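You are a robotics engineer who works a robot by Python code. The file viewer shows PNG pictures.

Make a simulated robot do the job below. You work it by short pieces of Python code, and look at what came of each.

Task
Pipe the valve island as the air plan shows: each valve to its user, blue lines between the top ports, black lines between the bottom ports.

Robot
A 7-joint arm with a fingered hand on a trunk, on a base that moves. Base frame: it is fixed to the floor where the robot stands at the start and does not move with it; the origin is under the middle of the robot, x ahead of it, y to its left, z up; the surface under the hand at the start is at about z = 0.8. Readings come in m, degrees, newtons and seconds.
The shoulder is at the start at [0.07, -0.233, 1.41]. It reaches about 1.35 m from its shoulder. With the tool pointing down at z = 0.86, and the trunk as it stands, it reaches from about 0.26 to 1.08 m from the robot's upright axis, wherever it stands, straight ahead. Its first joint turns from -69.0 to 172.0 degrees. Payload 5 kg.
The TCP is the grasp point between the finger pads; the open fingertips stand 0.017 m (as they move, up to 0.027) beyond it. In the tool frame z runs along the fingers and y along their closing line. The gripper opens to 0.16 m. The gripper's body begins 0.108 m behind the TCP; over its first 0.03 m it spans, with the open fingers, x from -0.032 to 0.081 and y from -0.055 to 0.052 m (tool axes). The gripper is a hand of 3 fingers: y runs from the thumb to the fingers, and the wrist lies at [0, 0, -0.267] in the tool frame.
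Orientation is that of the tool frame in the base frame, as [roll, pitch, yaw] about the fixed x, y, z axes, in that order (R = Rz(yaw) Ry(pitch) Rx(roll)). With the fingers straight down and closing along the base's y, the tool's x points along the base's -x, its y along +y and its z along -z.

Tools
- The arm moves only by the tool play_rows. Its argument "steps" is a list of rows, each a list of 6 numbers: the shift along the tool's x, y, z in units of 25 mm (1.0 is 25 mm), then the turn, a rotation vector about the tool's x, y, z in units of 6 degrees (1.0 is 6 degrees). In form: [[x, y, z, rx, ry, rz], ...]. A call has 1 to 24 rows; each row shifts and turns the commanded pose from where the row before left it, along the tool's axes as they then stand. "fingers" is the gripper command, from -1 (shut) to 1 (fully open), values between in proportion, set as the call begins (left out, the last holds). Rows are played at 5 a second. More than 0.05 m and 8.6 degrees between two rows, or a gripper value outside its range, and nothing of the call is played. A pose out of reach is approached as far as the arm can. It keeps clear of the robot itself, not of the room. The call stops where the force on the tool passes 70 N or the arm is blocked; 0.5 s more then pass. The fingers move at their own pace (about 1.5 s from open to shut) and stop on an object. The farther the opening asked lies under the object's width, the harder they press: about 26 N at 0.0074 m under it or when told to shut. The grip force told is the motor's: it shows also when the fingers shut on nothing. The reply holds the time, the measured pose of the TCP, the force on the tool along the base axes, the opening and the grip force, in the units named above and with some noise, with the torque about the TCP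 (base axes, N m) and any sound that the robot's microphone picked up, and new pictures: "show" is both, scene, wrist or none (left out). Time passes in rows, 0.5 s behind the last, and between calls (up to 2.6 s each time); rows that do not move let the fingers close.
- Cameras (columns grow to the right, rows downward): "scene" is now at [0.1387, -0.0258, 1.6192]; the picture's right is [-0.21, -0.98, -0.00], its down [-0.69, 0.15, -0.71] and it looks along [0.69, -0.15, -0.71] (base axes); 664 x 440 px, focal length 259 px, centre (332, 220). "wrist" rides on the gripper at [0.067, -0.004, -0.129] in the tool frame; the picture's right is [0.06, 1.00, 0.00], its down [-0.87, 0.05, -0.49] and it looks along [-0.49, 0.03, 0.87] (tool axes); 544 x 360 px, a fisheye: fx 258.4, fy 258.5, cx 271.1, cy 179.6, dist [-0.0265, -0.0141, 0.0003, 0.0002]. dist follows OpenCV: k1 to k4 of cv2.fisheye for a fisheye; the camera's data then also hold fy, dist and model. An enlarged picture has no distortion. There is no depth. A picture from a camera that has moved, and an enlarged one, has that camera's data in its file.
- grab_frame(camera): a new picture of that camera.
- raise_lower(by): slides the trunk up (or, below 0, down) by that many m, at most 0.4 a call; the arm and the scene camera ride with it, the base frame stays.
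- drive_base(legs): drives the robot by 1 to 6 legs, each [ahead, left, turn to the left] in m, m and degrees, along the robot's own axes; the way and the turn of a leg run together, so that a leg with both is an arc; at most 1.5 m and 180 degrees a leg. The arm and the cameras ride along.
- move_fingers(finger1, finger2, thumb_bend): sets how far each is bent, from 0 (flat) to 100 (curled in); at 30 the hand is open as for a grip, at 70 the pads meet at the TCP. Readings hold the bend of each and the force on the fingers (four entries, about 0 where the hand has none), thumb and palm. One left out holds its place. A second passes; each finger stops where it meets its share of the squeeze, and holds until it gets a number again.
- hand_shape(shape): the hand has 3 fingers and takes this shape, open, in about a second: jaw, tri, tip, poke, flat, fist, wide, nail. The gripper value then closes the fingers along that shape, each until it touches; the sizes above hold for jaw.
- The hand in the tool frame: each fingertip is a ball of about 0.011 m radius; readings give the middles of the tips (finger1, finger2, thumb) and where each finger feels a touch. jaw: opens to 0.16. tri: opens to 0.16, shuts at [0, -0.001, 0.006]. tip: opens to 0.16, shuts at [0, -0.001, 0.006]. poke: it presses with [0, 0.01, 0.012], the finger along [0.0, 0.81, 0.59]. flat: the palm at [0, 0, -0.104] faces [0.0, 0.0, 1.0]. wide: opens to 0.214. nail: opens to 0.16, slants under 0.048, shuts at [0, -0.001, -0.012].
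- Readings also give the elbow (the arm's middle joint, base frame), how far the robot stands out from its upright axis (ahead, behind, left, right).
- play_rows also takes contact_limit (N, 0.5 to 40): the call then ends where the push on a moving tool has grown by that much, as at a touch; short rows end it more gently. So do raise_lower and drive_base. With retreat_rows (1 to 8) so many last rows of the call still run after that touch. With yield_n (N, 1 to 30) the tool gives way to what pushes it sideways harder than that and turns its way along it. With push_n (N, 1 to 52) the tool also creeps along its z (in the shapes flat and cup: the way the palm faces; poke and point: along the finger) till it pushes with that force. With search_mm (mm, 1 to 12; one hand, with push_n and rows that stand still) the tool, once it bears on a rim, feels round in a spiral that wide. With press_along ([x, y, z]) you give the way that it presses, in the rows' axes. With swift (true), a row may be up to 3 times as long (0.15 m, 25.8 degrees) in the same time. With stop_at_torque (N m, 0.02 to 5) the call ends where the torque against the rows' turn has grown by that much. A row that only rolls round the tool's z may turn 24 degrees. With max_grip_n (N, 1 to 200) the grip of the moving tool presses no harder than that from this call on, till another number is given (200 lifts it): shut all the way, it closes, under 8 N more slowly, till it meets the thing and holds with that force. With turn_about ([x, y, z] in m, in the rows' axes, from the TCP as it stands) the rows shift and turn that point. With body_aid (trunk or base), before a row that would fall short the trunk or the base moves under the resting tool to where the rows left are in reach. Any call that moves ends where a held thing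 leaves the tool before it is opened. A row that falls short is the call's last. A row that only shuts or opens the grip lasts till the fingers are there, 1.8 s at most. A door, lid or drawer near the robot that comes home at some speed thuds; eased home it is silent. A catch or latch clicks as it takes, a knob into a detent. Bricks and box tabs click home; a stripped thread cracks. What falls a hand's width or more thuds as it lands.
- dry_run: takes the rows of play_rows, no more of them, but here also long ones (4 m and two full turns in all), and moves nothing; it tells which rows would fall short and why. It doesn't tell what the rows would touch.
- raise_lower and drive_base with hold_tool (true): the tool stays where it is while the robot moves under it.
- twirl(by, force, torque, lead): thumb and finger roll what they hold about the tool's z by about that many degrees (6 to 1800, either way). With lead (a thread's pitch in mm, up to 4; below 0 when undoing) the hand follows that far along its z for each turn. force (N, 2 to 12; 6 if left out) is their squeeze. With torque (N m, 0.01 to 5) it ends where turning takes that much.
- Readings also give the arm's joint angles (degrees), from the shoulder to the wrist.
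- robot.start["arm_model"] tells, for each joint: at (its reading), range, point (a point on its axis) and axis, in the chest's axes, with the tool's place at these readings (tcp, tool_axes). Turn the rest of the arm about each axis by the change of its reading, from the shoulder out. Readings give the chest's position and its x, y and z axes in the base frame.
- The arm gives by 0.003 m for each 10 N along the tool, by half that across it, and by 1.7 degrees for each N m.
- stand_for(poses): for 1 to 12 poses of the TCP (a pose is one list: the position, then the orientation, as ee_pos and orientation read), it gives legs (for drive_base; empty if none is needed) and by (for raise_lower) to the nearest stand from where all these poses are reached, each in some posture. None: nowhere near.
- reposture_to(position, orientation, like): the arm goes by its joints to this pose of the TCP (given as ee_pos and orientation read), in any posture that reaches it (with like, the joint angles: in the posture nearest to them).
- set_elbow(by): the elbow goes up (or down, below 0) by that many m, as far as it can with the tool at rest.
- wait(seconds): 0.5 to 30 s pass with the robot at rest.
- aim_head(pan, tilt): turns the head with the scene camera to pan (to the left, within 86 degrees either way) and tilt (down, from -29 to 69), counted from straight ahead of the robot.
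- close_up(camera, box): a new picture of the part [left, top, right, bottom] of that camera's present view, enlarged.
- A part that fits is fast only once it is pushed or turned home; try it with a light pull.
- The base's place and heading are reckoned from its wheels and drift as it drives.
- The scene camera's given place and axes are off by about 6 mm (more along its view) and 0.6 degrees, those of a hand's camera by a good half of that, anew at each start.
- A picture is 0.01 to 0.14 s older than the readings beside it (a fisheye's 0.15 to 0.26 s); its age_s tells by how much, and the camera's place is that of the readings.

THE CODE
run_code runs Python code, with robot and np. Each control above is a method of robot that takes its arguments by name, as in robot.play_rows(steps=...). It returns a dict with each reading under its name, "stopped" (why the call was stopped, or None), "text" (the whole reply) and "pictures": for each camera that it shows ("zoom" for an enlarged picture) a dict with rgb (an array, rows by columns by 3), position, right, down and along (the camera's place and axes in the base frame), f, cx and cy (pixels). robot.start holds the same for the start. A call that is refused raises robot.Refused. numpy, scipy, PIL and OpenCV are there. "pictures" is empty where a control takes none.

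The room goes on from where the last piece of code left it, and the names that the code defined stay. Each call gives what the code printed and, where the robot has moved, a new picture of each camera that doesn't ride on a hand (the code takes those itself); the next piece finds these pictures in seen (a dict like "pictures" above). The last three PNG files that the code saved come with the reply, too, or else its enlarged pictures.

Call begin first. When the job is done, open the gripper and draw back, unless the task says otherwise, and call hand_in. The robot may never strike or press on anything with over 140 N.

Request:
begin()

```text
The code runs in /workdir/runs/start0.
t: 0.0
ee_pos: [0.6273, -0.4302, 1.3064]
orientation: [180.0, -0.1, -180.0]
ft_force: [0.9, -0.6, 0.5]
ft_torque: [0.0, 0.0, 0.01]
finger_gap: 0.1602
grasp_force: 0.1
shape: jaw
bend: [30.0, 30.0, 30.0]
finger forces: [0.0, 0.0, 0.0, 0.1, 0.0, 0.1]
fingertips: [[0.0148, 0.09, 0.0064], [-0.0146, 0.0902, 0.0071], [0.0002, -0.0922, 0.0045]]
joint angles: [-19.3, 136.4, 22.0, 117.6, -63.0, 35.0, 53.5]
elbow: [0.2384, -0.6101, 1.7942]
trunk travel left (down, up): [-0.8, 0.14]
robot x, y, heading: [0.0039, 0.0035, 0.0]
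stands out: [0.692, 0.28, 0.28, 0.72]
chest position: [0.0035, -0.007, 1.4095]
chest axes: [[1.0, 0.0, -0.0031], [0.0, 1.0, 0.0048], [0.0031, -0.0048, 1.0]]
head pan, tilt: [-12.2, 44.8]
at 0 s; pictures: scene
```

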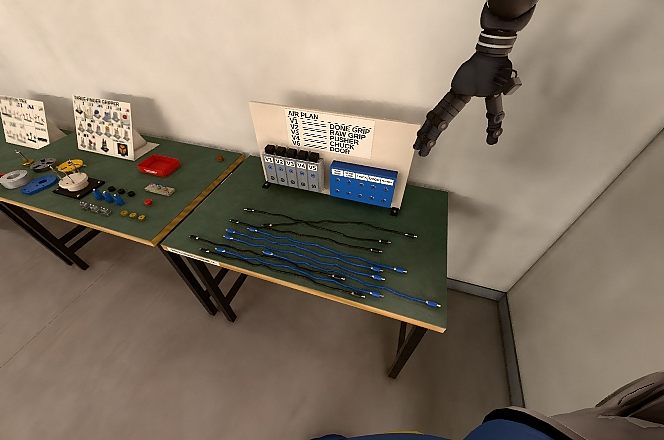

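```python
print(robot.start.keys())
print(robot.start['arm_model'])
from PIL import Image
def save(p,name):
    Image.fromarray(p['rgb'].astype(np.uint8)).save(name)
r=robot.close_up(camera='scene',box=[240,90,420,220]); p1=r['pictures']['zoom']; save(p1,'a.png'); print({k:v for k,v in p1.items() if k!='rgb'}, p1['rgb'].shape)
r=robot.close_up(camera='scene',box=[180,190,450,320]); p2=r['pictures']['zoom']; save(p2,'b.png')
r=robot.grab_frame(camera='wrist'); save(r['pictures']['wrist'],'c.png'); print({k:v for k,v in r['pictures']['wrist'].items() if k!='rgb'})
print(r['text'])
```

```text
dict_keys(['stopped', 'text', 't', 'ee_pos', 'orientation', 'ft_force', 'ft_torque', 'finger_gap', 'grasp_force', 'shape', 'bend', 'finger forces', 'fingertips', 'joint angles', 'elbow', 'trunk travel left (down, up)', 'robot x, y, heading', 'stands out', 'chest position', 'chest axes', 'head pan, tilt', 'pictures', 'arm_model'])
{'at': [-19.34, 136.44, 22.01, 117.64, -62.96, 34.95, 53.54], 'range': [[-66.0, 170.0], [-23.0, 147.0], [-147.0, 147.0], [2.0, 144.0], [-84.0, 84.0], [-115.0, 115.0], [-172.0, 172.0]], 'point': [[0.0656, -0.1385, 0.0014], [0.0656, -0.2264, 0.0018], [0.1057, -0.342, 0.1177], [0.2354, -0.6014, 0.3858], [0.5743, -0.3826, 0.2492], [0.6181, -0.4154, 0.1725], [0.6184, -0.4159, 0.1175]], 'axis': [[0.0, -1.0, 0.0048], [-0.9446, 0.0016, 0.3282], [0.2378, -0.6858, 0.6878], [-0.1444, 0.6753, 0.7233], [0.6563, -0.4817, 0.5807], [0.594, 0.8045, -0.004], [0.0054, -0.0089, -0.9999]], 'slides': [False, False, False, False, False, False, False], 'tcp': [0.6195, -0.4177, -0.0942], 'tool_axes': [[-1.0, -0.0003, -0.0053], [-0.0003, 1.0, -0.0089], [0.0054, -0.0089, -0.9999]]}
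{'position': array([ 0.1387, -0.0258,  1.6192]), 'right': array([-0.2109, -0.9775, -0.004 ]), 'down': array([-0.6905,  0.1519, -0.7072]), 'along': array([ 0.6919, -0.1464, -0.707 ]), 'f': 876.6, 'cx': 338.8, 'cy': 440.0, 'age_s': 0.036} (440, 664, 3)
{'position': array([ 0.5604, -0.4337,  1.4361]), 'right': array([-0.0626,  0.998 ,  0.001 ]), 'down': array([0.8693, 0.0541, 0.4912]), 'along': array([ 0.4902,  0.0315, -0.871 ]), 'f': 258.4, 'cx': 271.1, 'cy': 179.6, 'fy': 258.5, 'dist': array([-0.0265, -0.0141,  0.0003,  0.0002]), 'model': 'fisheye', 'age_s': 0.239}
taken
at 0 s; pictures: a.png, b.png, c.png
```

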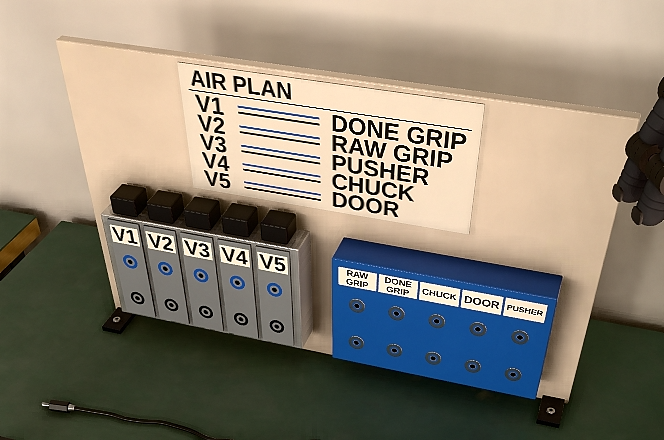

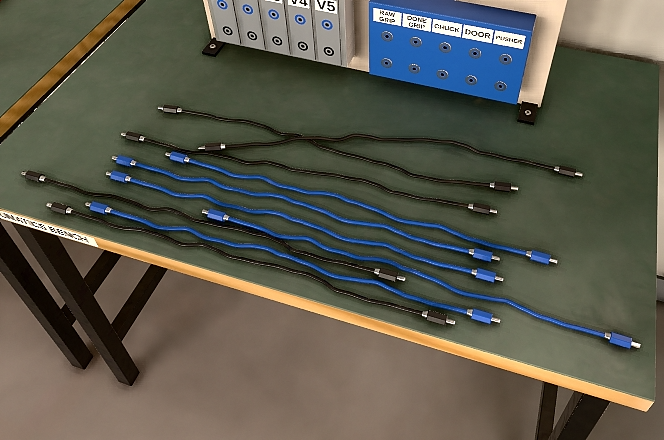

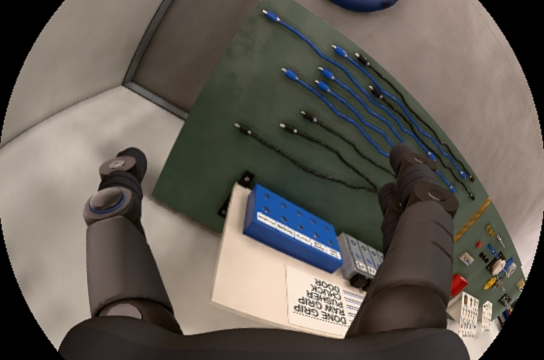

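```python
r=robot.close_up(camera='scene',box=[255,140,335,200]); save(r['pictures']['zoom'],'a.png')
r=robot.close_up(camera='scene',box=[345,255,445,320]); save(r['pictures']['zoom'],'b.png')
r=robot.close_up(camera='scene',box=[180,200,280,270]); save(r['pictures']['zoom'],'c.png')
print(robot.start['text'])
```

```text
t: 0.0
ee_pos: [0.6273, -0.4302, 1.3064]
orientation: [180.0, -0.1, -180.0]
ft_force: [0.9, -0.6, 0.5]
ft_torque: [0.0, 0.0, 0.01]
finger_gap: 0.1602
grasp_force: 0.1
shape: jaw
bend: [30.0, 30.0, 30.0]
finger forces: [0.0, 0.0, 0.0, 0.1, 0.0, 0.1]
fingertips: [[0.0148, 0.09, 0.0064], [-0.0146, 0.0902, 0.0071], [0.0002, -0.0922, 0.0045]]
joint angles: [-19.3, 136.4, 22.0, 117.6, -63.0, 35.0, 53.5]
elbow: [0.2384, -0.6101, 1.7942]
trunk travel left (down, up): [-0.8, 0.14]
robot x, y, heading: [0.0039, 0.0035, 0.0]
stands out: [0.692, 0.28, 0.28, 0.72]
chest position: [0.0035, -0.007, 1.4095]
chest axes: [[1.0, 0.0, -0.0031], [0.0, 1.0, 0.0048], [0.0031, -0.0048, 1.0]]
head pan, tilt: [-12.2, 44.8]
at 0 s; pictures: a.png, b.png, c.png
```

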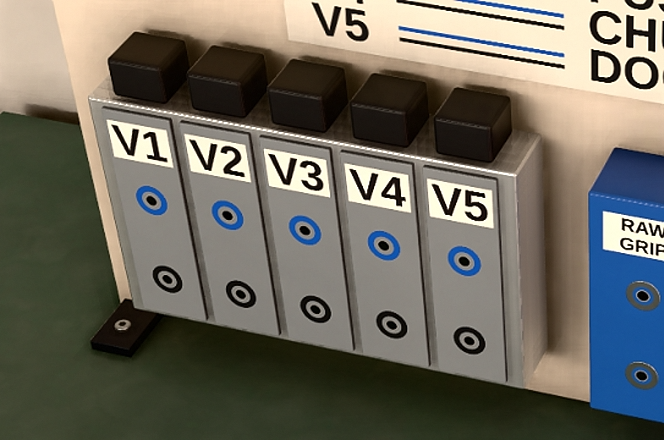

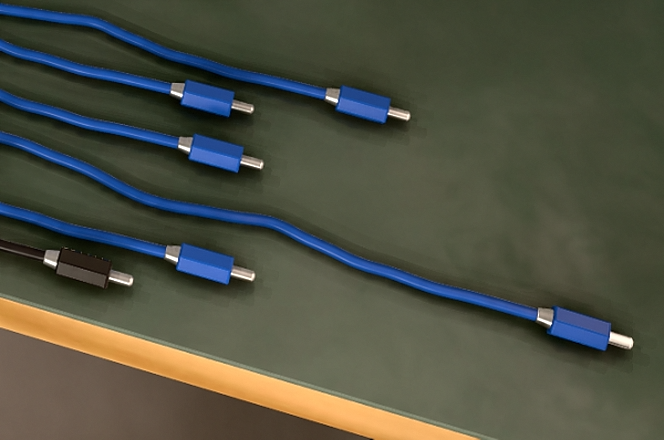

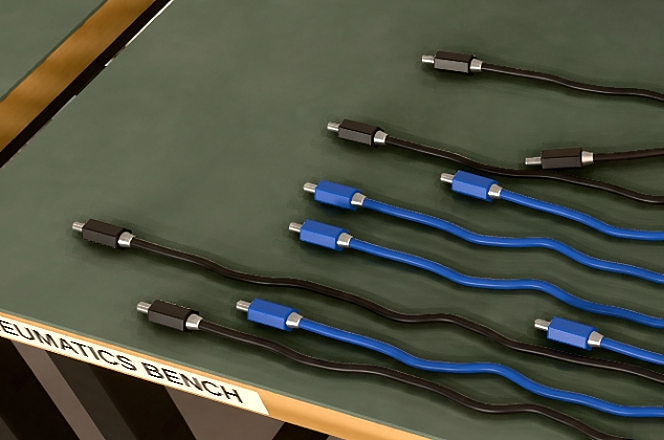

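```python
import cv2
from scipy.spatial.transform import Rotation as Rot
np.set_printoptions(precision=4,suppress=True,linewidth=160)
def ray(p,u,v):
    if p.get('model')=='fisheye':
        K=np.array([[p['f'],0,p['cx']],[0,p['fy'],p['cy']],[0,0,1.]])
        x,y=cv2.fisheye.undistortPoints(np.array([[[u,v]]],float),K,np.array(p['dist']))[0,0]
    else:
        x=(u-p['cx'])/p['f']; y=(v-p['cy'])/p['f']
    d=p['along']+x*p['right']+y*p['down']
    return np.array(p['position']),d/np.linalg.norm(d)
def onz(p,u,v,z):
    o,d=ray(p,u,v); return o+d*(z-o[2])/d[2]
def proj(p,X):
    X=np.atleast_2d(X)-p['position']
    c=np.stack([X@p['right'],X@p['down'],X@p['along']],1)
    if p.get('model')=='fisheye':
        r=np.hypot(c[:,0],c[:,1]); th=np.arctan2(r,c[:,2]); k=p['dist']
        td=th*(1+k[0]*th**2+k[1]*th**4+k[2]*th**6+k[3]*th**8)
        return np.stack([p['cx']+p['f']*td*c[:,0]/r,p['cy']+p['fy']*td*c[:,1]/r],1)
    return np.stack([p['cx']+p['f']*c[:,0]/c[:,2],p['cy']+p['f']*c[:,1]/c[:,2]],1)
def tri(rays):
    A=np.zeros((3,3));b=np.zeros(3)
    for o,d in rays:
        M=np.eye(3)-np.outer(d,d);A+=M;b+=M@o
    X=np.linalg.solve(A,b)
    return X,[float(np.linalg.norm(np.cross(X-o,d))) for o,d in rays]
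s0=robot.start['pictures']['scene']
for n,uv in dict(tl=(160,246),tr=(445,332),br=(448,193),bl=(250,156)).items(): print(n,onz(s0,*uv,0.8))
print('feet',onz(p1,117,322,0.805),onz(p1,551,411,0.805))
for uv in [(168,110),(503,187),(210,148),(568,172),(132,137),(481,209),(178,158),(541,258),(124,162),(483,255),(118,177),(486,275),(214,215),(621,341),(98,208),(482,317),(34,176),(388,274),(58,208),(437,317)]:
    print(uv,onz(p2,*uv,0.806))
```

```text
tl [0.9445 0.5215 0.8   ]
tr [ 0.382  -0.4353  0.8   ]
br [ 1.0022 -0.7998  0.8   ]
bl [1.5724 0.1679 0.8   ]
feet [1.2561 0.0815 0.805 ] [ 0.9281 -0.4873  0.805 ]
(168, 110) [1.0797 0.1702 0.806 ]
(503, 187) [ 0.7661 -0.3779  0.806 ]
(210, 148) [0.9623 0.0963 0.806 ]
(568, 172) [ 0.774  -0.4975  0.806 ]
(132, 137) [1.0203 0.2327 0.806 ]
(481, 209) [ 0.7298 -0.327   0.806 ]
(178, 158) [0.9498 0.1516 0.806 ]
(541, 258) [ 0.6214 -0.3848  0.806 ]
(124, 162) [0.9602 0.2432 0.806 ]
(483, 255) [ 0.6452 -0.3011  0.806 ]
(118, 177) [0.9267 0.251  0.806 ]
(486, 275) [ 0.6108 -0.2939  0.806 ]
(214, 215) [0.8098 0.0949 0.806 ]
(621, 341) [ 0.4728 -0.4386  0.806 ]
(98, 208) [0.8645 0.2783 0.806 ]
(482, 317) [ 0.5472 -0.2657  0.806 ]
(34, 176) [0.9596 0.3908 0.806 ]
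(388, 274) [ 0.6434 -0.1529  0.806 ]
(58, 208) [0.8784 0.3418 0.806 ]
(437, 317) [ 0.5606 -0.2041  0.806 ]
at 0 s; pictures: none, as the robot has not moved
```

```python
a=np.radians(-30.3); N=np.array([np.cos(a),np.sin(a),0]); L=np.array([-np.sin(a),np.cos(a),0]); Z=np.array([0,0,1.])
def T(X): return np.array([X@N,X@L,X[2]])
for uv in [(507,292),(525,405),(450,280),(392,378),(213,314),(232,321)]: print(uv,T(onz(s0,*uv,0)))
def onn(p,u,v,n):
    o,d=ray(p,u,v); return o+d*(n-o@N)/(d@N)
for uv in [(58,38),(640,113),(130,262),(137,298),(275,290),(277,327),(357,305),(356,343),(520,338),(513,374)]:
    print(uv,T(onn(p1,*uv,1.05 if uv[1]<200 else 1.0)))
w0=r=robot.grab_frame(camera='wrist')['pictures']['wrist']
r=robot.close_up(camera='wrist',box=[220,160,400,290]); wz=r['pictures']['zoom']; save(wz,'a.png')
r=robot.close_up(camera='wrist',box=[220,0,400,140]); wz2=r['pictures']['zoom']; save(wz2,'b.png')
print({k:v for k,v in wz.items() if k!='rgb'},wz['rgb'].shape)
```

```text
(507, 292) [ 1.3734 -0.8096 -0.    ]
(525, 405) [ 0.6957 -0.806   0.    ]
(450, 280) [ 1.352  -0.4359  0.    ]
(392, 378) [ 0.6058 -0.137   0.    ]
(213, 314) [0.6111 1.025  0.    ]
(232, 321) [0.6093 0.8809 0.    ]
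(58, 38) [1.05   0.7008 1.2217]
(640, 113) [1.05   0.0274 1.223 ]
(130, 262) [1.     0.6306 0.9545]
(137, 298) [1.     0.631  0.8953]
(275, 290) [1.     0.4213 0.9541]
(277, 327) [1.     0.422  0.8939]
(357, 305) [1.     0.3101 0.9553]
(356, 343) [1.     0.3108 0.8938]
(520, 338) [1.     0.1026 0.9526]
(513, 374) [1.     0.1032 0.8949]
{'position': array([ 0.5604, -0.4337,  1.4361]), 'right': array([-0.0626,  0.998 ,  0.001 ]), 'down': array([0.8693, 0.0541, 0.4912]), 'along': array([ 0.4902,  0.0315, -0.871 ]), 'f': 669.4, 'cx': 144.1, 'cy': 128.8, 'age_s': 0.239} (544, 544, 3)
at 0 s; pictures: a.png, b.png
```

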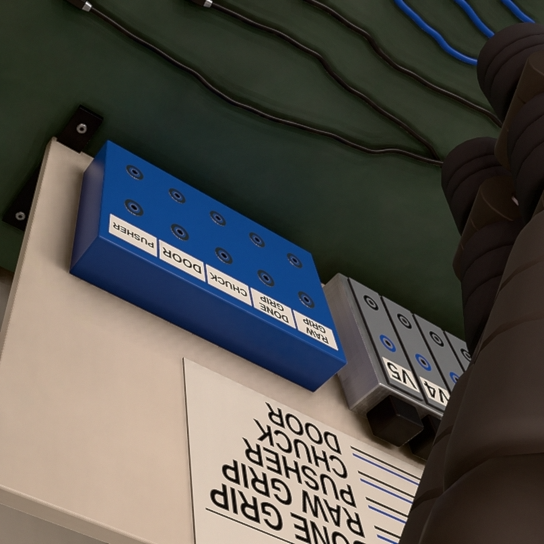

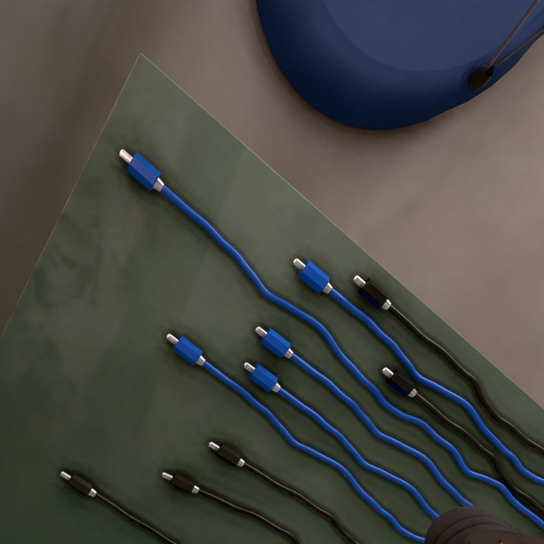

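```python
for a_,b_ in [((520,338),(134,207)),((513,374),(134,173)),((357,305),(306,299)),((356,343),(295,260)),((275,290),(387,342)),((277,327),(371,302))]:
    X,e=tri([ray(p1,*a_),ray(wz,*b_)]); print(T(X),e)
for a_,b_ in [((621,341),(143,171)),((541,258),(186,350)),((568,172),(78,484))]:
    X,e=tri([ray(p2,*a_),ray(wz2,*b_)]); print(T(X),e)
ims=[]
for sh in ['tip','nail','tri']:
    r=robot.hand_shape(shape=sh)
    for f in [-0.6,-0.8,-1]:
        r=robot.play_rows(steps=[[0]*6]*3,fingers=f,show='wrist')
        print(sh,f,r['finger_gap'],r['bend'],r['fingertips'],r['grasp_force'])
        if f==-0.8:
            z=robot.close_up(camera='scene',box=[430,60,550,180])['pictures']['zoom']['rgb']
            w=robot.grab_frame(camera='wrist')['pictures']['wrist']['rgb']
            ims.append(np.hstack([cv2.resize(z,(360,360)),w]))
Image.fromarray(np.vstack(ims)).save('a.png')
print(r['text'])
```

```text
[1.0041 0.1014 0.9479] [0.0019362128327422043, 0.0019362128327420024]
[1.0068 0.1022 0.8879] [0.001789594612429403, 0.0017895946124293354]
[1.0082 0.3099 0.9437] [0.005391728515374031, 0.005391728515374006]
[1.0083 0.311  0.8827] [0.0043083669426105505, 0.004308366942610693]
[1.0099 0.4233 0.9403] [0.0060453102254273885, 0.006045310225427436]
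[1.0095 0.4239 0.8806] [0.005211429138438466, 0.005211429138438471]
[ 0.6329 -0.1384  0.8012] [0.0029043653428688634, 0.002904365342868862]
[ 0.7316 -0.0175  0.8053] [0.0013233274225901374, 0.0013233274225902451]
[ 0.9116 -0.0372  0.8143] [0.0010283966241056918, 0.0010283966241056135]
tip -0.6 0.0326 [62.0, 62.0, 62.0] [[0.0144, 0.0262, 0.0069], [-0.015, 0.0254, 0.0064], [0.0009, -0.0277, 0.0048]] 0.0
tip -0.8 0.0171 [66.0, 66.0, 66.0] [[0.0146, 0.018, 0.0067], [-0.0155, 0.0178, 0.006], [-0.0002, -0.0202, 0.0045]] 0.1
tip -1 0.0 [72.0, 72.0, 71.0] [[0.0145, 0.0048, 0.0048], [-0.0149, 0.0042, 0.005], [-0.0001, -0.0052, 0.0034]] 26.2
nail -0.6 0.0332 [67.0, 67.0, 52.0] [[0.015, 0.0257, -0.0122], [-0.0147, 0.0269, -0.012], [-0.0001, -0.0283, -0.0117]] 0.0
nail -0.8 0.0156 [71.0, 71.0, 57.0] [[0.0154, 0.0184, -0.011], [-0.0146, 0.0177, -0.0112], [-0.0009, -0.0199, -0.0129]] 0.1
nail -1 0.0 [77.0, 77.0, 85.0] [[0.0154, 0.0034, -0.0129], [-0.0156, 0.0038, -0.0132], [-0.0001, -0.0055, -0.0155]] 25.6
tri -0.6 0.032 [63.0, 63.0, 62.0] [[0.0152, 0.0252, 0.0062], [-0.0152, 0.0254, 0.0055], [0.0003, -0.0266, 0.0037]] 0.1
tri -0.8 0.0148 [66.0, 66.0, 66.0] [[0.0154, 0.0178, 0.0075], [-0.0147, 0.0179, 0.0073], [0.0001, -0.0199, 0.005]] 0.1
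tri -1 0.0 [72.0, 72.0, 71.0] [[0.0153, 0.0046, 0.006], [-0.0145, 0.0043, 0.0049], [-0.0006, -0.0052, 0.0034]] 25.8
t: 21.6
ee_pos: [0.6262, -0.4283, 1.3077]
orientation: [179.9, -0.2, -180.0]
ft_force: [-0.3, -0.2, 0.8]
mean force: [-0.17, 0.0, 0.12]
ft_torque: [0.03, -0.03, 0.03]
finger_gap: 0.0
grasp_force: 25.8
shape: tri
bend: [72.0, 72.0, 71.0]
finger forces: [0.0, 0.0, 0.1, 0.1, 0.1, 0.0]
fingertips: [[0.0153, 0.0046, 0.006], [-0.0145, 0.0043, 0.0049], [-0.0006, -0.0052, 0.0034]]
joint angles: [-19.2, 136.4, 22.1, 117.8, -63.0, 35.1, 53.7]
elbow: [0.2421, -0.6119, 1.7934]
joints allow a turn about the tool's z of: [120.0, -230.0]
trunk travel left (down, up): [-0.8, 0.14]
robot x, y, heading: [0.0039, 0.0035, 0.0]
stands out: [0.691, 0.28, 0.28, 0.72]
chest position: [0.0034, -0.007, 1.4095]
chest axes: [[1.0, 0.0, -0.0031], [0.0, 1.0, 0.0048], [0.0031, -0.0048, 1.0]]
head pan, tilt: [-12.2, 44.8]
at 22 s; pictures: scene, a.png
```

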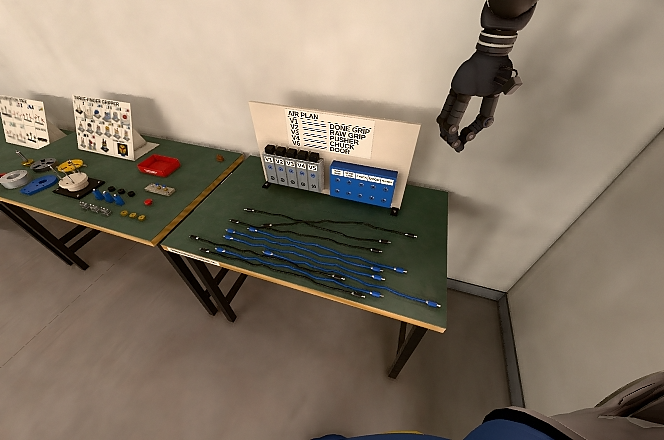

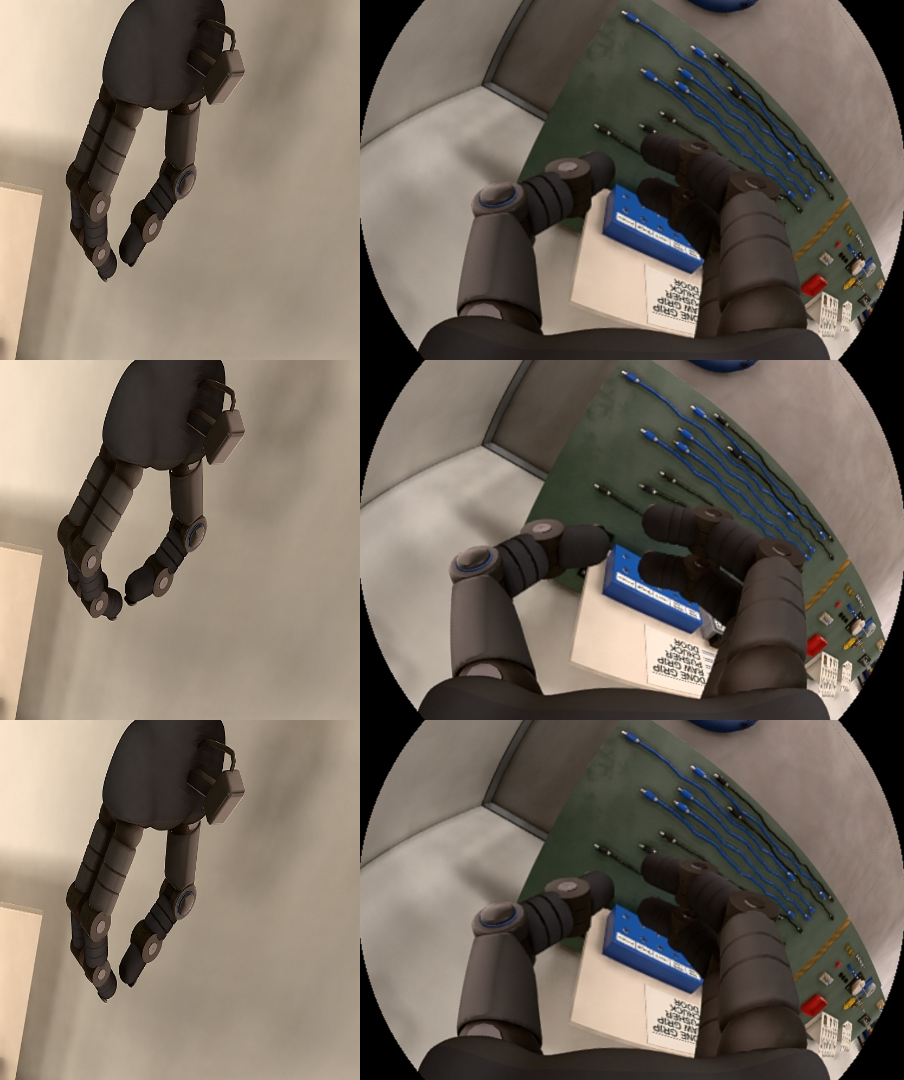

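```python
r=robot.hand_shape(shape='jaw')
r=robot.drive_base(legs=[[0.258,0.445,0],[0,0,-30.3],[0.19,0,0]])
print(r['text'])
r=robot.aim_head(pan=-12,tilt=45)
```

```text
t: 31.0
ee_pos: [0.7265, -0.3483, 1.3068]
orientation: [179.9, -0.2, 148.6]
ft_force: [-0.2, 0.2, 0.0]
ft_torque: [0.0, -0.03, 0.04]
finger_gap: 0.1599
grasp_force: 0.0
shape: jaw
bend: [30.0, 30.0, 30.0]
finger forces: [0.1, 0.0, 0.0, 0.1, 0.0, 0.0]
fingertips: [[0.0147, 0.0901, 0.0059], [-0.0152, 0.0901, 0.0062], [0.0, -0.0921, 0.0049]]
joint angles: [-19.3, 136.5, 22.1, 117.7, -63.0, 35.2, 53.6]
elbow: [0.3047, -0.3, 1.7932]
trunk travel left (down, up): [-0.8, 0.14]
robot x, y, heading: [0.4154, 0.3499, -31.4]
stands out: [0.693, 0.28, 0.28, 0.719]
chest position: [0.4172, 0.3381, 1.4108]
chest axes: [[0.8522, -0.5233, -0.004], [0.5233, 0.8521, 0.0047], [0.001, -0.0061, 1.0]]
head pan, tilt: [-12.2, 44.8]
at 32 s; pictures: scene
```

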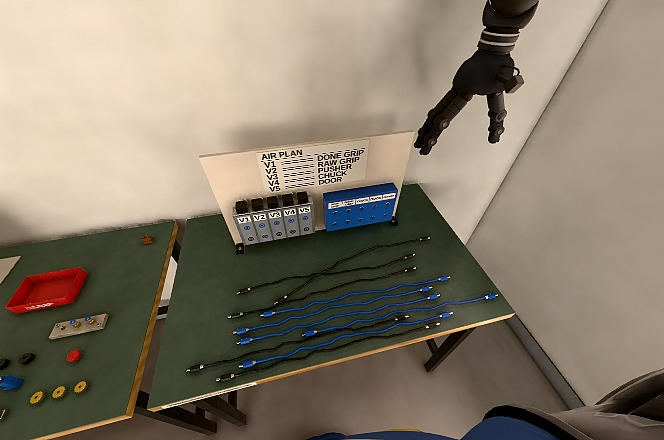

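```python
RW=np.stack([N,L,Z],1)   # table->world
def W(p): return RW@np.array(p,float)
S={'r':r}
def Rt(yaw=0,tilt=0,roll=0):
    y=np.radians(yaw);t=np.radians(tilt)
    F=np.array([np.cos(y),np.sin(y),0]);
    z=-Z*np.cos(t)+F*np.sin(t); x=-F*np.cos(t)-Z*np.sin(t)
    R=np.stack([x,np.cross(z,x),z],1)
    return Rot.from_rotvec(F*np.radians(roll)).as_matrix()@R
def pose(r=None):
    r=r or S['r']
    return RW.T@np.array(r['ee_pos']), RW.T@Rot.from_euler('xyz',r['orientation'],degrees=True).as_matrix()
def mkrows(p0,R0,p1,R1,step=0.03,astep=7,nmin=1):
    d=np.array(p1)-p0; rv=Rot.from_matrix(R0.T@R1).as_rotvec()
    n=int(max(nmin,np.ceil(np.linalg.norm(d)/step),np.ceil(np.degrees(np.linalg.norm(rv))/astep)))
    rows=[];R=R0.copy()
    for i in range(n):
        rows.append(list(R.T@d/n/0.025)+list(np.degrees(rv)/n/6))
        R=R@Rot.from_rotvec(rv/n).as_matrix()
    return [[float(v) for v in r_] for r_ in rows]
def play(rows,**k):
    r=robot.play_rows(steps=rows,**k); S['r']=r
    if r['stopped']: print('STOPPED',r['stopped'])
    return r
def brief(r=None):
    r=r or S['r']; p,R=pose(r)
    print('p',p,'F',RW.T@np.array(r.get('mean force',r['ft_force'])),'gap',r['finger_gap'],r['grasp_force'],'q',r['joint angles'])
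def goto(p,R=None,step=0.03,astep=7,**k):
    p0,R0=pose()
    if R is None: R=R0
    rows=mkrows(p0,R0,np.array(p,float),R,step,astep)
    for i in range(0,len(rows),24):
        r=play(rows[i:i+24],**k)
        if r['stopped']: break
    return r
def tp(p):
    q=dict(p)
    for k in ['position','right','down','along']: q[k]=RW.T@np.array(p[k])
    return q
def grab(cam='wrist'): return tp(robot.grab_frame(camera=cam)['pictures'][cam])
def zoom(cam,box): return tp(robot.close_up(camera=cam,box=[int(b) for b in box])['pictures']['zoom'])
r=goto([0.72,0.3,1.1],Rt(0,0)); brief(); print(r['text'])
w1=grab(); save(w1,'a.png')
```

```text
p [0.7208 0.3011 1.0963] F [0.6044 0.3532 0.4   ] gap 0.1599 0.0 q [-50.0, 144.4, 45.3, 136.4, -55.5, 9.4, 90.1]
t: 34.6
ee_pos: [0.7743, -0.1037, 1.0963]
orientation: [-179.7, -0.2, 149.3]
ft_force: [0.7, 0.0, 0.4]
ft_torque: [-0.01, -0.01, 0.02]
finger_gap: 0.1599
grasp_force: 0.0
shape: jaw
bend: [30.0, 30.0, 30.0]
finger forces: [0.0, 0.0, 0.0, 0.0, 0.0, 0.0]
fingertips: [[0.0147, 0.0901, 0.0059], [-0.0152, 0.0901, 0.0062], [0.0, -0.0921, 0.0049]]
joint angles: [-50.0, 144.4, 45.3, 136.4, -55.5, 9.4, 90.1]
elbow: [0.5153, -0.3484, 1.6942]
joints allow a turn about the tool's z of: [80.0, -260.0]
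trunk travel left (down, up): [-0.8, 0.14]
robot x, y, heading: [0.4151, 0.35, -31.4]
stands out: [0.586, 0.28, 0.28, 0.641]
chest position: [0.4191, 0.3395, 1.4089]
chest axes: [[0.8518, -0.5238, -0.0045], [0.5238, 0.8518, 0.0033], [0.0021, -0.0051, 1.0]]
head pan, tilt: [-12.0, 45.0]
at 35 s; pictures: scene, a.png
```

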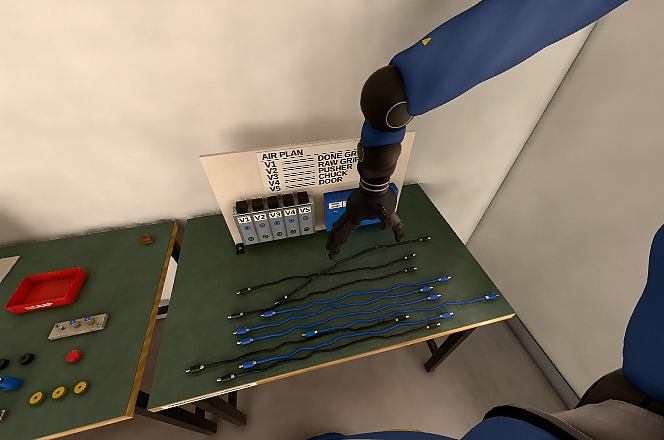

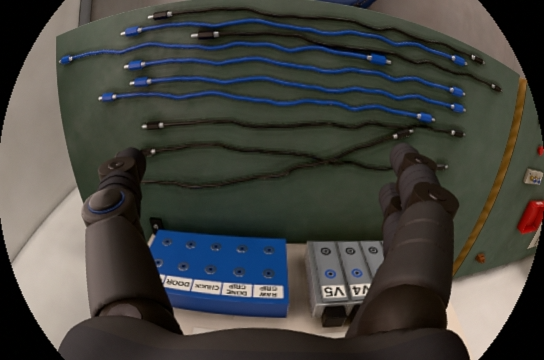

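```python
r=goto([0.74,-0.02,0.95],Rt(0,0)); brief()
r=goto([0.74,-0.02,0.87],Rt(0,0)); brief()
r=play([[0]*6]*2); brief()
w2=grab(); save(w2,'a.png')
uv=proj(w2,[0.7316,-0.0175,0.808])[0]; print(uv)
z2=zoom('wrist',[uv[0]-45,uv[1]-45,uv[0]+45,uv[1]+45]); save(z2,'b.png')
```

```text
p [ 0.7465 -0.0191  0.9541] F [-0.8712  0.3017 -0.2   ] gap 0.1599 0.2 q [-49.0, 116.3, 22.3, 119.4, -56.0, 0.7, 44.3]
p [ 0.7371 -0.0196  0.8676] F [0.3454 0.2018 0.4   ] gap 0.1599 0.1 q [-58.6, 119.6, 19.9, 116.3, -45.8, -3.7, 43.7]
p [ 0.7372 -0.0198  0.868 ] F [-0.1826 -0.3615  0.03  ] gap 0.1599 0.1 q [-58.6, 119.5, 19.9, 116.4, -45.8, -3.7, 43.7]
[273.6626 126.2896]
at 39 s; pictures: scene, a.png, b.png
```

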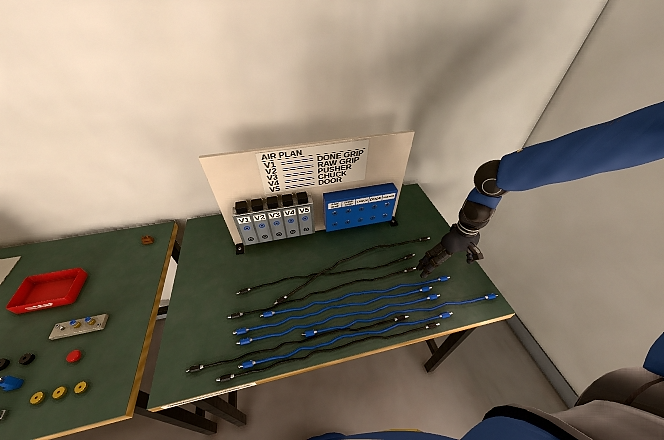

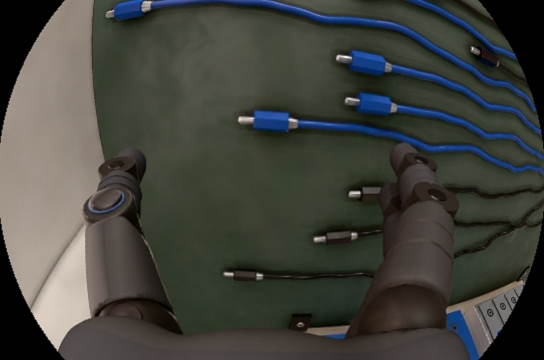

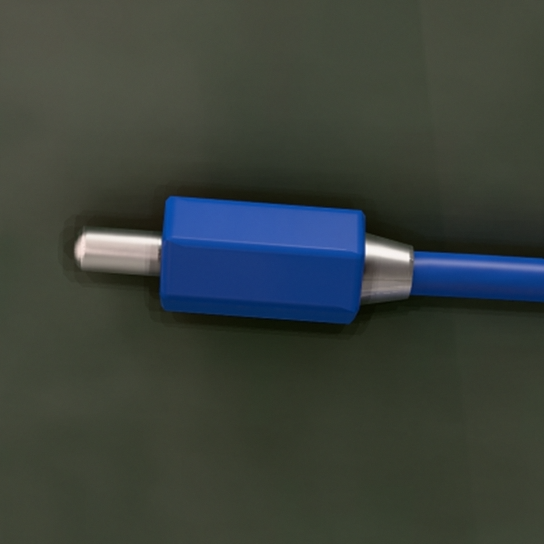

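```python
def goto(p,R=None,step=0.03,astep=7,tol=None,settle=2,**k):
    for it in range(3):
        p0,R0=pose()
        if R is None: R=R0
        rows=mkrows(p0,R0,np.array(p,float),R,step,astep)+[[0]*6]*settle
        for i in range(0,len(rows),24):
            r=play(rows[i:i+24],**k)
            if r['stopped']: return r
        p0,R0=pose()
        e=np.linalg.norm(p0-p); ea=np.degrees(Rot.from_matrix(R0.T@R).magnitude())
        if tol is None or (e<tol and ea<0.5): break
    if e>0.004 or ea>2: print('goto err',e,ea)
    return r
r=goto([0.80,-0.02,0.86],Rt(0,0),tol=0.001); brief()
w3=grab(); uv=proj(w3,[0.7316,-0.0175,0.808])[0]
z3=zoom('wrist',[uv[0]-45,max(0,uv[1]-45),uv[0]+45,max(0,uv[1]-45)+90]); save(z3,'a.png')
r=goto([0.66,-0.02,0.86],Rt(0,0),tol=0.001); brief()
w4=grab(); uv=proj(w4,[0.7316,-0.0175,0.808])[0]
z4=zoom('wrist',[uv[0]-45,max(0,uv[1]-45),uv[0]+45,max(0,uv[1]-45)+90]); save(z4,'b.png')
```

```text
p [ 0.8    -0.0186  0.8587] F [ 0.4411  0.1767 -0.2   ] gap 0.1599 0.0 q [-61.3, 127.0, 19.4, 109.5, -40.7, 1.9, 45.7]
p [ 0.66   -0.0203  0.8591] F [0.0444 0.2808 0.02  ] gap 0.1599 0.0 q [-52.4, 116.6, 10.0, 123.6, -43.3, -9.2, 43.4]
at 44 s; pictures: scene, a.png, b.png
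```

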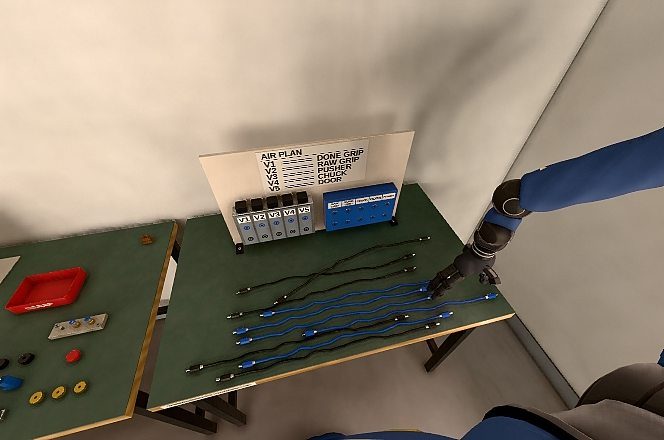

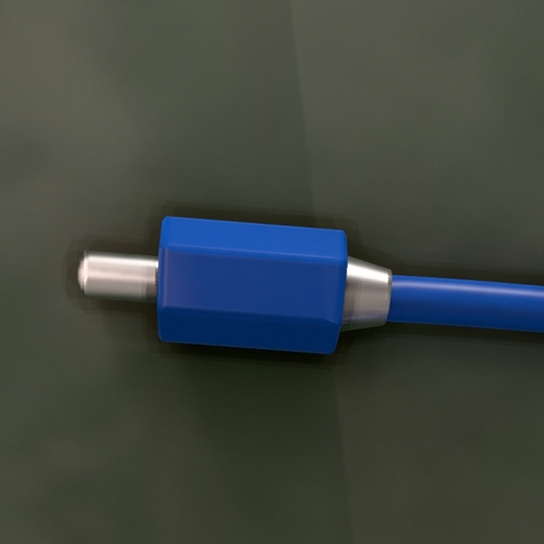

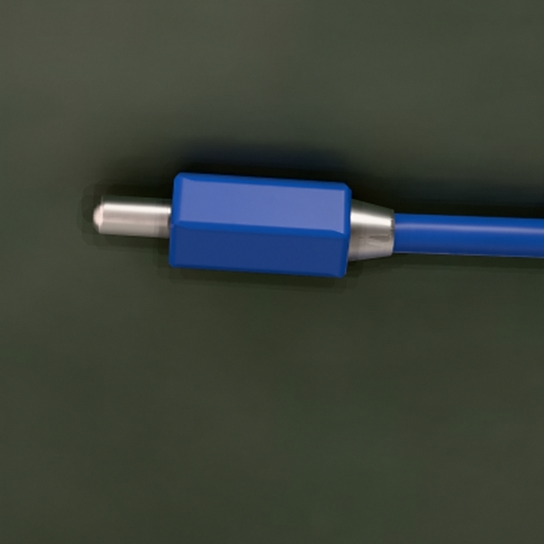

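```python
tip,e=tri([ray(z2,74,250),ray(z3,78,273),ray(z4,93,216)]); print(tip,e)
fe,e=tri([ray(z2,413,272),ray(z3,390,298),ray(z4,394,232)]); print(fe,e)
zz=tip[2]
for z_,pts in [(z3,[(78,273),(158,278),(344,293),(390,298),(250,221),(245,348),(120,254),(118,296),(450,279),(448,324)])]:
    P=[onz(z_,*p,zz) for p in pts]
    print([np.linalg.norm(P[i]-P[j]) for i,j in [(0,1),(1,2),(2,3),(4,5),(6,7),(8,9)]])
P=[onz(z4,*p,zz) for p in [(260,177),(256,273)]]; 
o,d1=ray(z4,260,177);o,d2=ray(z4,256,273); print(np.linalg.norm(d1-d2)*np.linalg.norm(tip-o), d1)
o,d1=ray(z2,265,202);o,d2=ray(z2,257,318); print(np.linalg.norm(d1-d2)*np.linalg.norm(tip-o), d1)
o,d1=ray(z3,250,221);o,d2=ray(z3,245,348); print(np.linalg.norm(d1-d2)*np.linalg.norm(tip-o), d1)
```

```text
[ 0.7285 -0.0453  0.8028] [0.0011958949867839652, 0.0007074702972053853, 0.0005950279500088289]
[0.729 0.001 0.802] [0.0010672585449961966, 0.0006624449713859434, 0.0004918470195421451]
[np.float64(0.011744091910133638), np.float64(0.027541184683687145), np.float64(0.006888919513265231), np.float64(0.016132945300041314), np.float64(0.005317907010742926), np.float64(0.005794558992698563)]
0.014702233505734097 [ 0.5573  0.0178 -0.8301]
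0.015524906774998817 [ 0.2511  0.0199 -0.9678]
0.016223876698511448 [-0.0638  0.0139 -0.9979]
at 44 s; pictures: none, as the robot has not moved
```

```python
r=goto([0.72,0.1,0.98],Rt(0,10))
r=goto([0.92,0.21,0.93],Rt(0,35),tol=0.002); brief()
w5=grab(); save(w5,'a.png')
uv=proj(w5,[1.007,0.207,0.885])[0]
z5=zoom('wrist',[uv[0]-45,uv[1]-45,uv[0]+45,uv[1]+45]); save(z5,'b.png')
```

```text
p [0.9217 0.2105 0.9301] F [-0.0366 -0.1951 -0.09  ] gap 0.1599 0.1 q [-66.2, 140.2, 29.4, 123.4, -27.8, -38.8, 63.3]
at 49 s; pictures: scene, a.png, b.png
```

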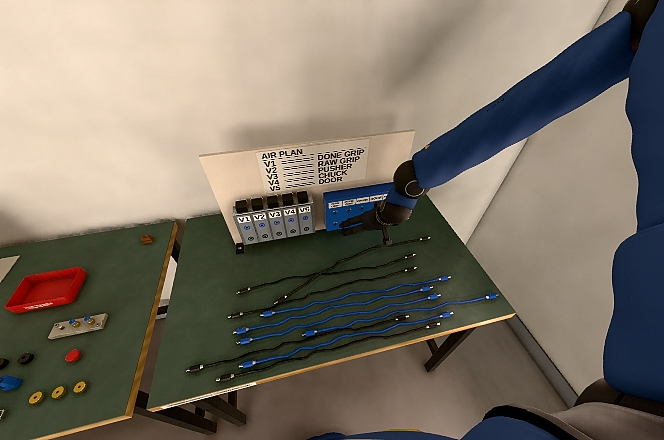

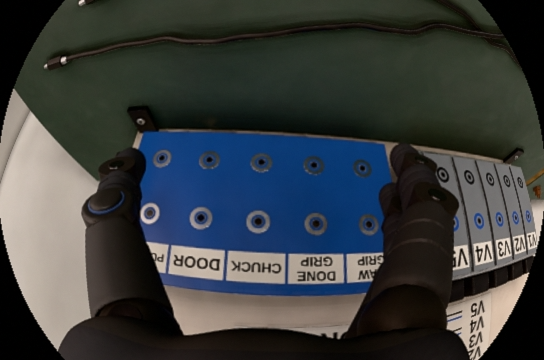

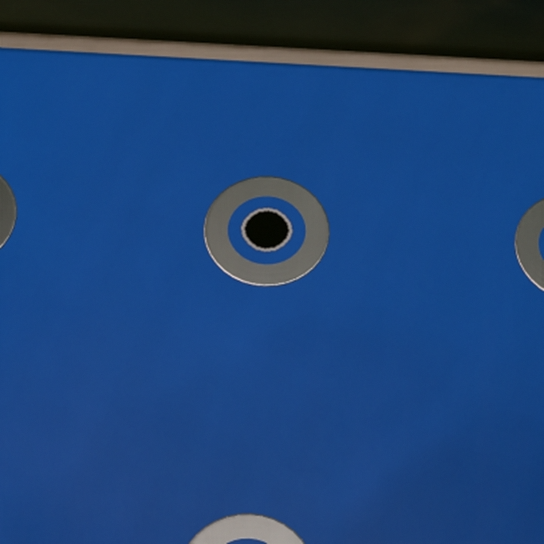

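```python
AM=robot.start['arm_model']; q_at=np.array(AM['at']); RG=np.array(AM['range']); PT=np.array(AM['point']); AX=np.array(AM['axis']); AX/=np.linalg.norm(AX,axis=1)[:,None]
TA=np.array(AM['tool_axes']).T
def fk(q,full=False):
    R=np.eye(3);t=np.zeros(3);pts=[];axs=[]
    for i in range(7):
        pts.append(R@PT[i]+t);axs.append(R@AX[i])
        Ri=Rot.from_rotvec(AX[i]*np.radians(q[i]-q_at[i])).as_matrix()
        t=t+R@(PT[i]-Ri@PT[i]);R=R@Ri
    p=R@np.array(AM['tcp'])+t
    return (p,R@TA,np.array(pts),np.array(axs)) if full else (p,R@TA)
def chest(r=None):
    r=r or S['r']; return RW.T@np.array(r['chest position']), RW.T@np.array(r['chest axes']).T
cp,cR=chest(); print(cp,cR)
p,R=fk(S['r']['joint angles']); print(cp+cR@p,pose()[0]); print(cR@R-pose()[1])
mid=RG.mean(1); half=(RG[:,1]-RG[:,0])/2
def ik(p,R,q0,cp,cR,it=80):
    pc=cR.T@(np.array(p)-cp);Rc=cR.T@R;q=np.array(q0,float)
    for k in range(it):
        pp,RR,pts,axs=fk(q,True)
        e=np.r_[pc-pp,0.3*Rot.from_matrix(Rc@RR.T).as_rotvec()]
        J=np.vstack([np.cross(axs,pp-pts).T,0.3*axs.T])
        Ji=J.T@np.linalg.inv(J@J.T+1e-4*np.eye(6))
        s=(q-mid)/half; g=-0.15*s**7*(k<it-10)
        dq=Ji@e+(np.eye(7)-Ji@J)@g
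        dq*=min(1,0.3/np.abs(dq).max()); q=np.clip(q+np.degrees(dq),RG[:,0],RG[:,1])
    return q,np.linalg.norm(e),np.min(np.minimum(q-RG[:,0],RG[:,1]-q))
tests=[([0.63,-0.14,0.81],Rt(-90)),([0.91,-0.04,0.81],Rt(-90)),([0.63,0.75,0.81],Rt(90)),([0.85,0.69,0.81],Rt(90)),([0.98,0.63,0.885],Rt(0)),([0.98,0.63,0.95],Rt(0)),([0.98,0.1,0.95],Rt(0)),([0.98,0.63,0.95],Rt(0,45)),([0.98,0.1,0.885],Rt(0,45)),([0.7,0.4,0.95],Rt(0))]
for n_,l_,z_ in [(0.18,0.5,1.41),(0.18,0.5,1.25),(0.18,0.5,1.1),(0.05,0.5,1.41),(0.05,0.6,1.25),(0.05,0.7,1.25),(0.15,0.75,1.25),(0.05,0.7,1.1),(0.15,0.75,1.41)]:
    out=[]
    for p,R in tests:
        q,e,m=ik(p,R,[-30,110,20,100,-40,0,40],np.array([n_,l_,z_]),np.eye(3),50); out.append('%d'%m if e<0.002 else 'X')
    print(n_,l_,z_,out)
```

```text
[0.1906 0.5032 1.4087] [[ 0.9997  0.0221  0.004 ]
 [-0.0221  0.9997 -0.0045]
 [-0.0042  0.0044  1.    ]]
[0.918  0.2153 0.9349] [0.9217 0.2105 0.9301]
[[ 0.001  -0.0023  0.0015]
 [-0.0047  0.     -0.0028]
 [-0.0014 -0.005   0.0011]]
0.18 0.5 1.41 ['19', 'X', 'X', 'X', 'X', 'X', '1', 'X', 'X', 'X']
0.18 0.5 1.25 ['X', '9', 'X', 'X', 'X', 'X', '6', 'X', '14', 'X']
0.18 0.5 1.1 ['X', '16', 'X', 'X', 'X', 'X', '4', 'X', '20', '0']
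0.05 0.5 1.41 ['4', 'X', 'X', 'X', 'X', 'X', 'X', 'X', 'X', 'X']
0.05 0.6 1.25 ['29', 'X', 'X', 'X', 'X', 'X', 'X', 'X', '10', '2']
0.05 0.7 1.25 ['28', 'X', 'X', 'X', 'X', 'X', '0', 'X', '11', '9']
0.15 0.75 1.25 ['X', '5', 'X', 'X', 'X', 'X', '10', 'X', '23', '11']
0.05 0.7 1.1 ['24', '7', 'X', 'X', 'X', 'X', 'X', 'X', '23', '9']
0.15 0.75 1.41 ['17', 'X', 'X', 'X', 'X', 'X', '0', 'X', '0', '10']
at 49 s; pictures: none, as the robot has not moved
```

```python
from scipy.optimize import least_squares, minimize
def rod(a,t):
    K=np.array([[0,-a[2],a[1]],[a[2],0,-a[0]],[-a[1],a[0],0]]); return np.eye(3)+np.sin(t)*K+(1-np.cos(t))*K@K
def fk(q,full=False):
    R=np.eye(3);t=np.zeros(3);pts=[];axs=[]
    for i in range(7):
        pts.append(R@PT[i]+t);axs.append(R@AX[i])
        Ri=rod(AX[i],np.radians(q[i]-q_at[i]))
        t=t+R@(PT[i]-Ri@PT[i]);R=R@Ri
    p=R@np.array(AM['tcp'])+t
    return (p,R@TA,np.array(pts),np.array(axs)) if full else (p,R@TA)
def ik(p,R,q0,cp,cR):
    pc=cR.T@(np.array(p)-cp);Rc=cR.T@R
    def f(q):
        pp,RR=fk(q); m=np.minimum(q-RG[:,0],RG[:,1]-q)
        return np.r_[100*(pp-pc),20*(RR-Rc).ravel(),0.3*np.exp(-m/10)]
    def J(q):
        pp,RR,pts,axs=fk(q,True); m=np.minimum(q-RG[:,0],RG[:,1]-q); s=np.where(q-RG[:,0]<RG[:,1]-q,1,-1)
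        JR=np.stack([np.cross(a,RR.T).T.ravel() for a in axs],1)
        return np.vstack([100*np.cross(axs,pp-pts).T*np.pi/180,20*JR*np.pi/180,np.diag(-0.03*s*np.exp(-m/10))])
    s=least_squares(f,np.clip(q0,RG[:,0]+1,RG[:,1]-1),J,bounds=(RG[:,0],RG[:,1]),max_nfev=60)
    q=s.x; return q,np.linalg.norm(f(q)[:12])/100,np.min(np.minimum(q-RG[:,0],RG[:,1]-q))
seeds=[[-30,110,20,100,-40,0,40],[20,60,-20,80,20,-60,-60],[0,100,0,90,0,0,130]]
for n_,l_,z_ in [(0.18,0.5,1.41),(0.18,0.5,1.2),(0.18,0.5,1.0),(0.18,0.75,1.41),(0.18,0.75,1.2),(0.18,0.75,1.0),(0.05,0.7,1.2),(0.18,0.9,1.2)]:
    out=[]
    for p,R in tests:
        sol=[ik(p,R,s,np.array([n_,l_,z_]),np.eye(3)) for s in seeds]
        ms=[m for q,e,m in sol if e<0.002]
        out.append('%d'%max(ms) if ms else 'X')
    print(n_,l_,z_,out)
for p,R in tests:
    q,e,m=ik(p,R,seeds[0],np.array([0.18,0.75,1.2]),np.eye(3)); print(p,q.round(0),round(e,4))
```

```text
0.18 0.5 1.41 ['23', '24', '13', '21', '23', '23', '19', '23', '32', '13']
0.18 0.5 1.2 ['21', '14', '14', '22', 'X', 'X', '9', '6', '21', '0']
0.18 0.5 1.0 ['20', '15', 'X', 'X', 'X', 'X', '3', 'X', '21', '2']
0.18 0.75 1.41 ['27', '22', '19', 'X', '23', '22', '4', '26', '47', '11']
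0.18 0.75 1.2 ['32', '13', '6', '23', 'X', 'X', '14', '8', '36', '8']
0.18 0.75 1.0 ['21', '16', '5', '23', 'X', 'X', '5', '2', '37', '13']
0.05 0.7 1.2 ['30', '2', '24', '23', 'X', 'X', '1', '16', '23', '12']
0.18 0.9 1.2 ['34', '4', '0', '2', '2', '3', '13', '13', '41', '15']
[0.63, -0.14, 0.81] [ -6. 114. -34.  94. -48.  22.  96.] 0.0
[0.91, -0.04, 0.81] [-52. 128.   7.  76. -44.  33. 112.] 0.0
[0.63, 0.75, 0.81] [-66. 147.  58. 141. -51.  -2.  12.] 0.0858
[0.85, 0.69, 0.81] [-66. 147.  55. 119. -53.   6.  -7.] 0.0598
[0.98, 0.63, 0.885] [-66. 147.  59. 103. -62.  15.  70.] 0.0424
[0.98, 0.63, 0.95] [-66. 147.  67. 101. -71.  17.  68.] 0.0318
[0.98, 0.1, 0.95] [-48. 133.  24.  79. -63.  33.  23.] 0.0
[0.98, 0.63, 0.95] [-64. 147.  59. 124. -63. -35.  87.] 0.0003
[0.98, 0.1, 0.885] [-30. 106.   7. 107. -22. -11.  22.] 0.0
[0.7, 0.4, 0.95] [-33. 127.  31. 136. -63.  16.  70.] 0.0
at 49 s; pictures: none, as the robot has not moved
```

```python
rng=np.random.default_rng(0)
def allsol(p,R,cp,cR=np.eye(3),n=14):
    out=[]
    for i in range(n):
        q,e,m=ik(p,R,mid+half*rng.uniform(-.7,.7,7),np.array(cp),cR)
        if e<0.001 and all(np.abs(q-o[0]).max()>35 for o in out): out.append((q,m))
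    return sorted(out,key=lambda o:-o[1])
for cp_ in [[0.19,0.5,1.41]]:
  for p,R in tests:
    print(p)
    for q,m in allsol(p,R,cp_)[:4]: print('   ',q.round(0),round(m),'elbow',(fk(q,True)[2][3]+cp_).round(2))
```

```text
[0.63, -0.14, 0.81]
    [  70.   89. -103.  112.  -59.  -12.  110.] 25 elbow [ 0.3  -0.29  1.39]
    [ 31.  89. -64. 112. -60. -12. 109.] 24 elbow [ 0.29 -0.29  1.39]
    [ 93.   9. 126. 112.  55. -10. 153.] 19 elbow [0.81 0.16 1.42]
[0.91, -0.04, 0.81]
    [  88.   59. -119.   89.  -60.    0.  120.] 24 elbow [ 0.57 -0.19  1.39]
    [  80.  -11.  106.   87.   72.   -9. -165.] 7 elbow [0.8  0.35 1.31]
    [  19.    9.   24.   93.    0. -114.  -26.] 1 elbow [0.47 0.17 0.9 ]
[0.63, 0.75, 0.81]
    [  85.  -10. -117.  105.  -66.  -12.   24.] 13 elbow [0.8  0.4  1.34]
[0.85, 0.69, 0.81]
    [  89.   -1. -119.   88.  -60.   -1.    0.] 22 elbow [0.82 0.32 1.38]
[0.98, 0.63, 0.885]
    [  95.    2. -121.   80.  -60.   11.   79.] 24 elbow [0.82 0.29 1.45]
[0.98, 0.63, 0.95]
    [ 101.    2. -122.   83.  -60.   15.   81.] 24 elbow [0.81 0.28 1.5 ]
[0.98, 0.1, 0.95]
    [ 103.   47. -125.   93.  -64.    8.   45.] 20 elbow [ 0.66 -0.12  1.49]
    [109. -14. 135.  95.  49.  15. 102.] 9 elbow [0.79 0.39 1.56]
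    [-64. 143.  29.  95. -44.  17.  54.] 2 elbow [ 0.68 -0.05  1.59]
[0.98, 0.63, 0.95]
    [ 38.  14. -62. 108.   4. -92. -30.] 23 elbow [0.61 0.17 0.99]
    [  15.  -22.  -33.  102.   83.  -57. -149.] 1 elbow [0.42 0.5  0.92]
[0.98, 0.1, 0.885]
    [ 16.  57. -29. 112. -37. -48.  -2.] 32 elbow [ 0.38 -0.19  1.11]
    [ 54.  68. -81. 113. -24. -43.  13.] 31 elbow [ 0.46 -0.23  1.27]
    [  5.  21.  11. 111. -56. -61. -33.] 28 elbow [0.34 0.06 0.9 ]
[0.7, 0.4, 0.95]
    [ 104.   29. -123.  132.  -62.   -8.   98.] 12 elbow [0.75 0.03 1.51]
at 49 s; pictures: none, as the robot has not moved
```

```python
r=goto([0.72,0.0,1.08],Rt(0,10)); brief()
def eul(R): return [float(v) for v in Rot.from_matrix(RW@R).as_euler('xyz',degrees=True)]
def repost(p,R,like):
    r=robot.reposture_to(position=[float(v) for v in W(p)],orientation=eul(R),like=[float(v) for v in like]); S['r']=r
    if r['stopped']: print(r['stopped'])
    return r
cp,cR=chest()
q,e,m=ik([0.70,0.0,1.08],Rt(0,15),[100,50,-122,100,-60,0,60],cp,cR); print(q,e,m)
r=repost([0.70,0.0,1.08],Rt(0,15),q); print(r['text'])
```

```text
p [0.7209 0.001  1.0807] F [-0.5009 -0.1537  0.08  ] gap 0.1599 0.0 q [-19.9, 117.1, 5.1, 132.0, -54.3, 0.2, 49.0]
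[ 130.7448   87.313  -129.1462  134.7606  -79.3675   -8.3438   44.9835] 7.694200326356476e-05 4.63246931095658
t: 64.6
ee_pos: [0.6042, -0.3537, 1.0797]
orientation: [179.7, 14.9, 149.7]
ft_force: [-0.2, -0.6, 0.3]
ft_torque: [0.03, 0.02, 0.01]
finger_gap: 0.1599
grasp_force: 0.0
shape: jaw
bend: [30.0, 30.0, 30.0]
finger forces: [0.0, 0.0, 0.0, 0.0, 0.1, 0.0]
fingertips: [[0.0147, 0.0901, 0.0059], [-0.0152, 0.0901, 0.0062], [0.0, -0.0921, 0.0049]]
joint angles: [69.7, 87.6, -68.9, 135.3, -80.7, -11.1, 45.2]
elbow: [0.1114, -0.3954, 1.4258]
trunk travel left (down, up): [-0.8, 0.14]
robot x, y, heading: [0.4152, 0.35, -31.4]
stands out: [0.555, 0.28, 0.28, 0.888]
chest position: [0.4143, 0.3381, 1.4326]
chest axes: [[0.852, -0.5235, -0.0022], [0.5235, 0.852, 0.0059], [-0.0013, -0.0062, 1.0]]
head pan, tilt: [-12.0, 45.0]
at 65 s; pictures: scene
```

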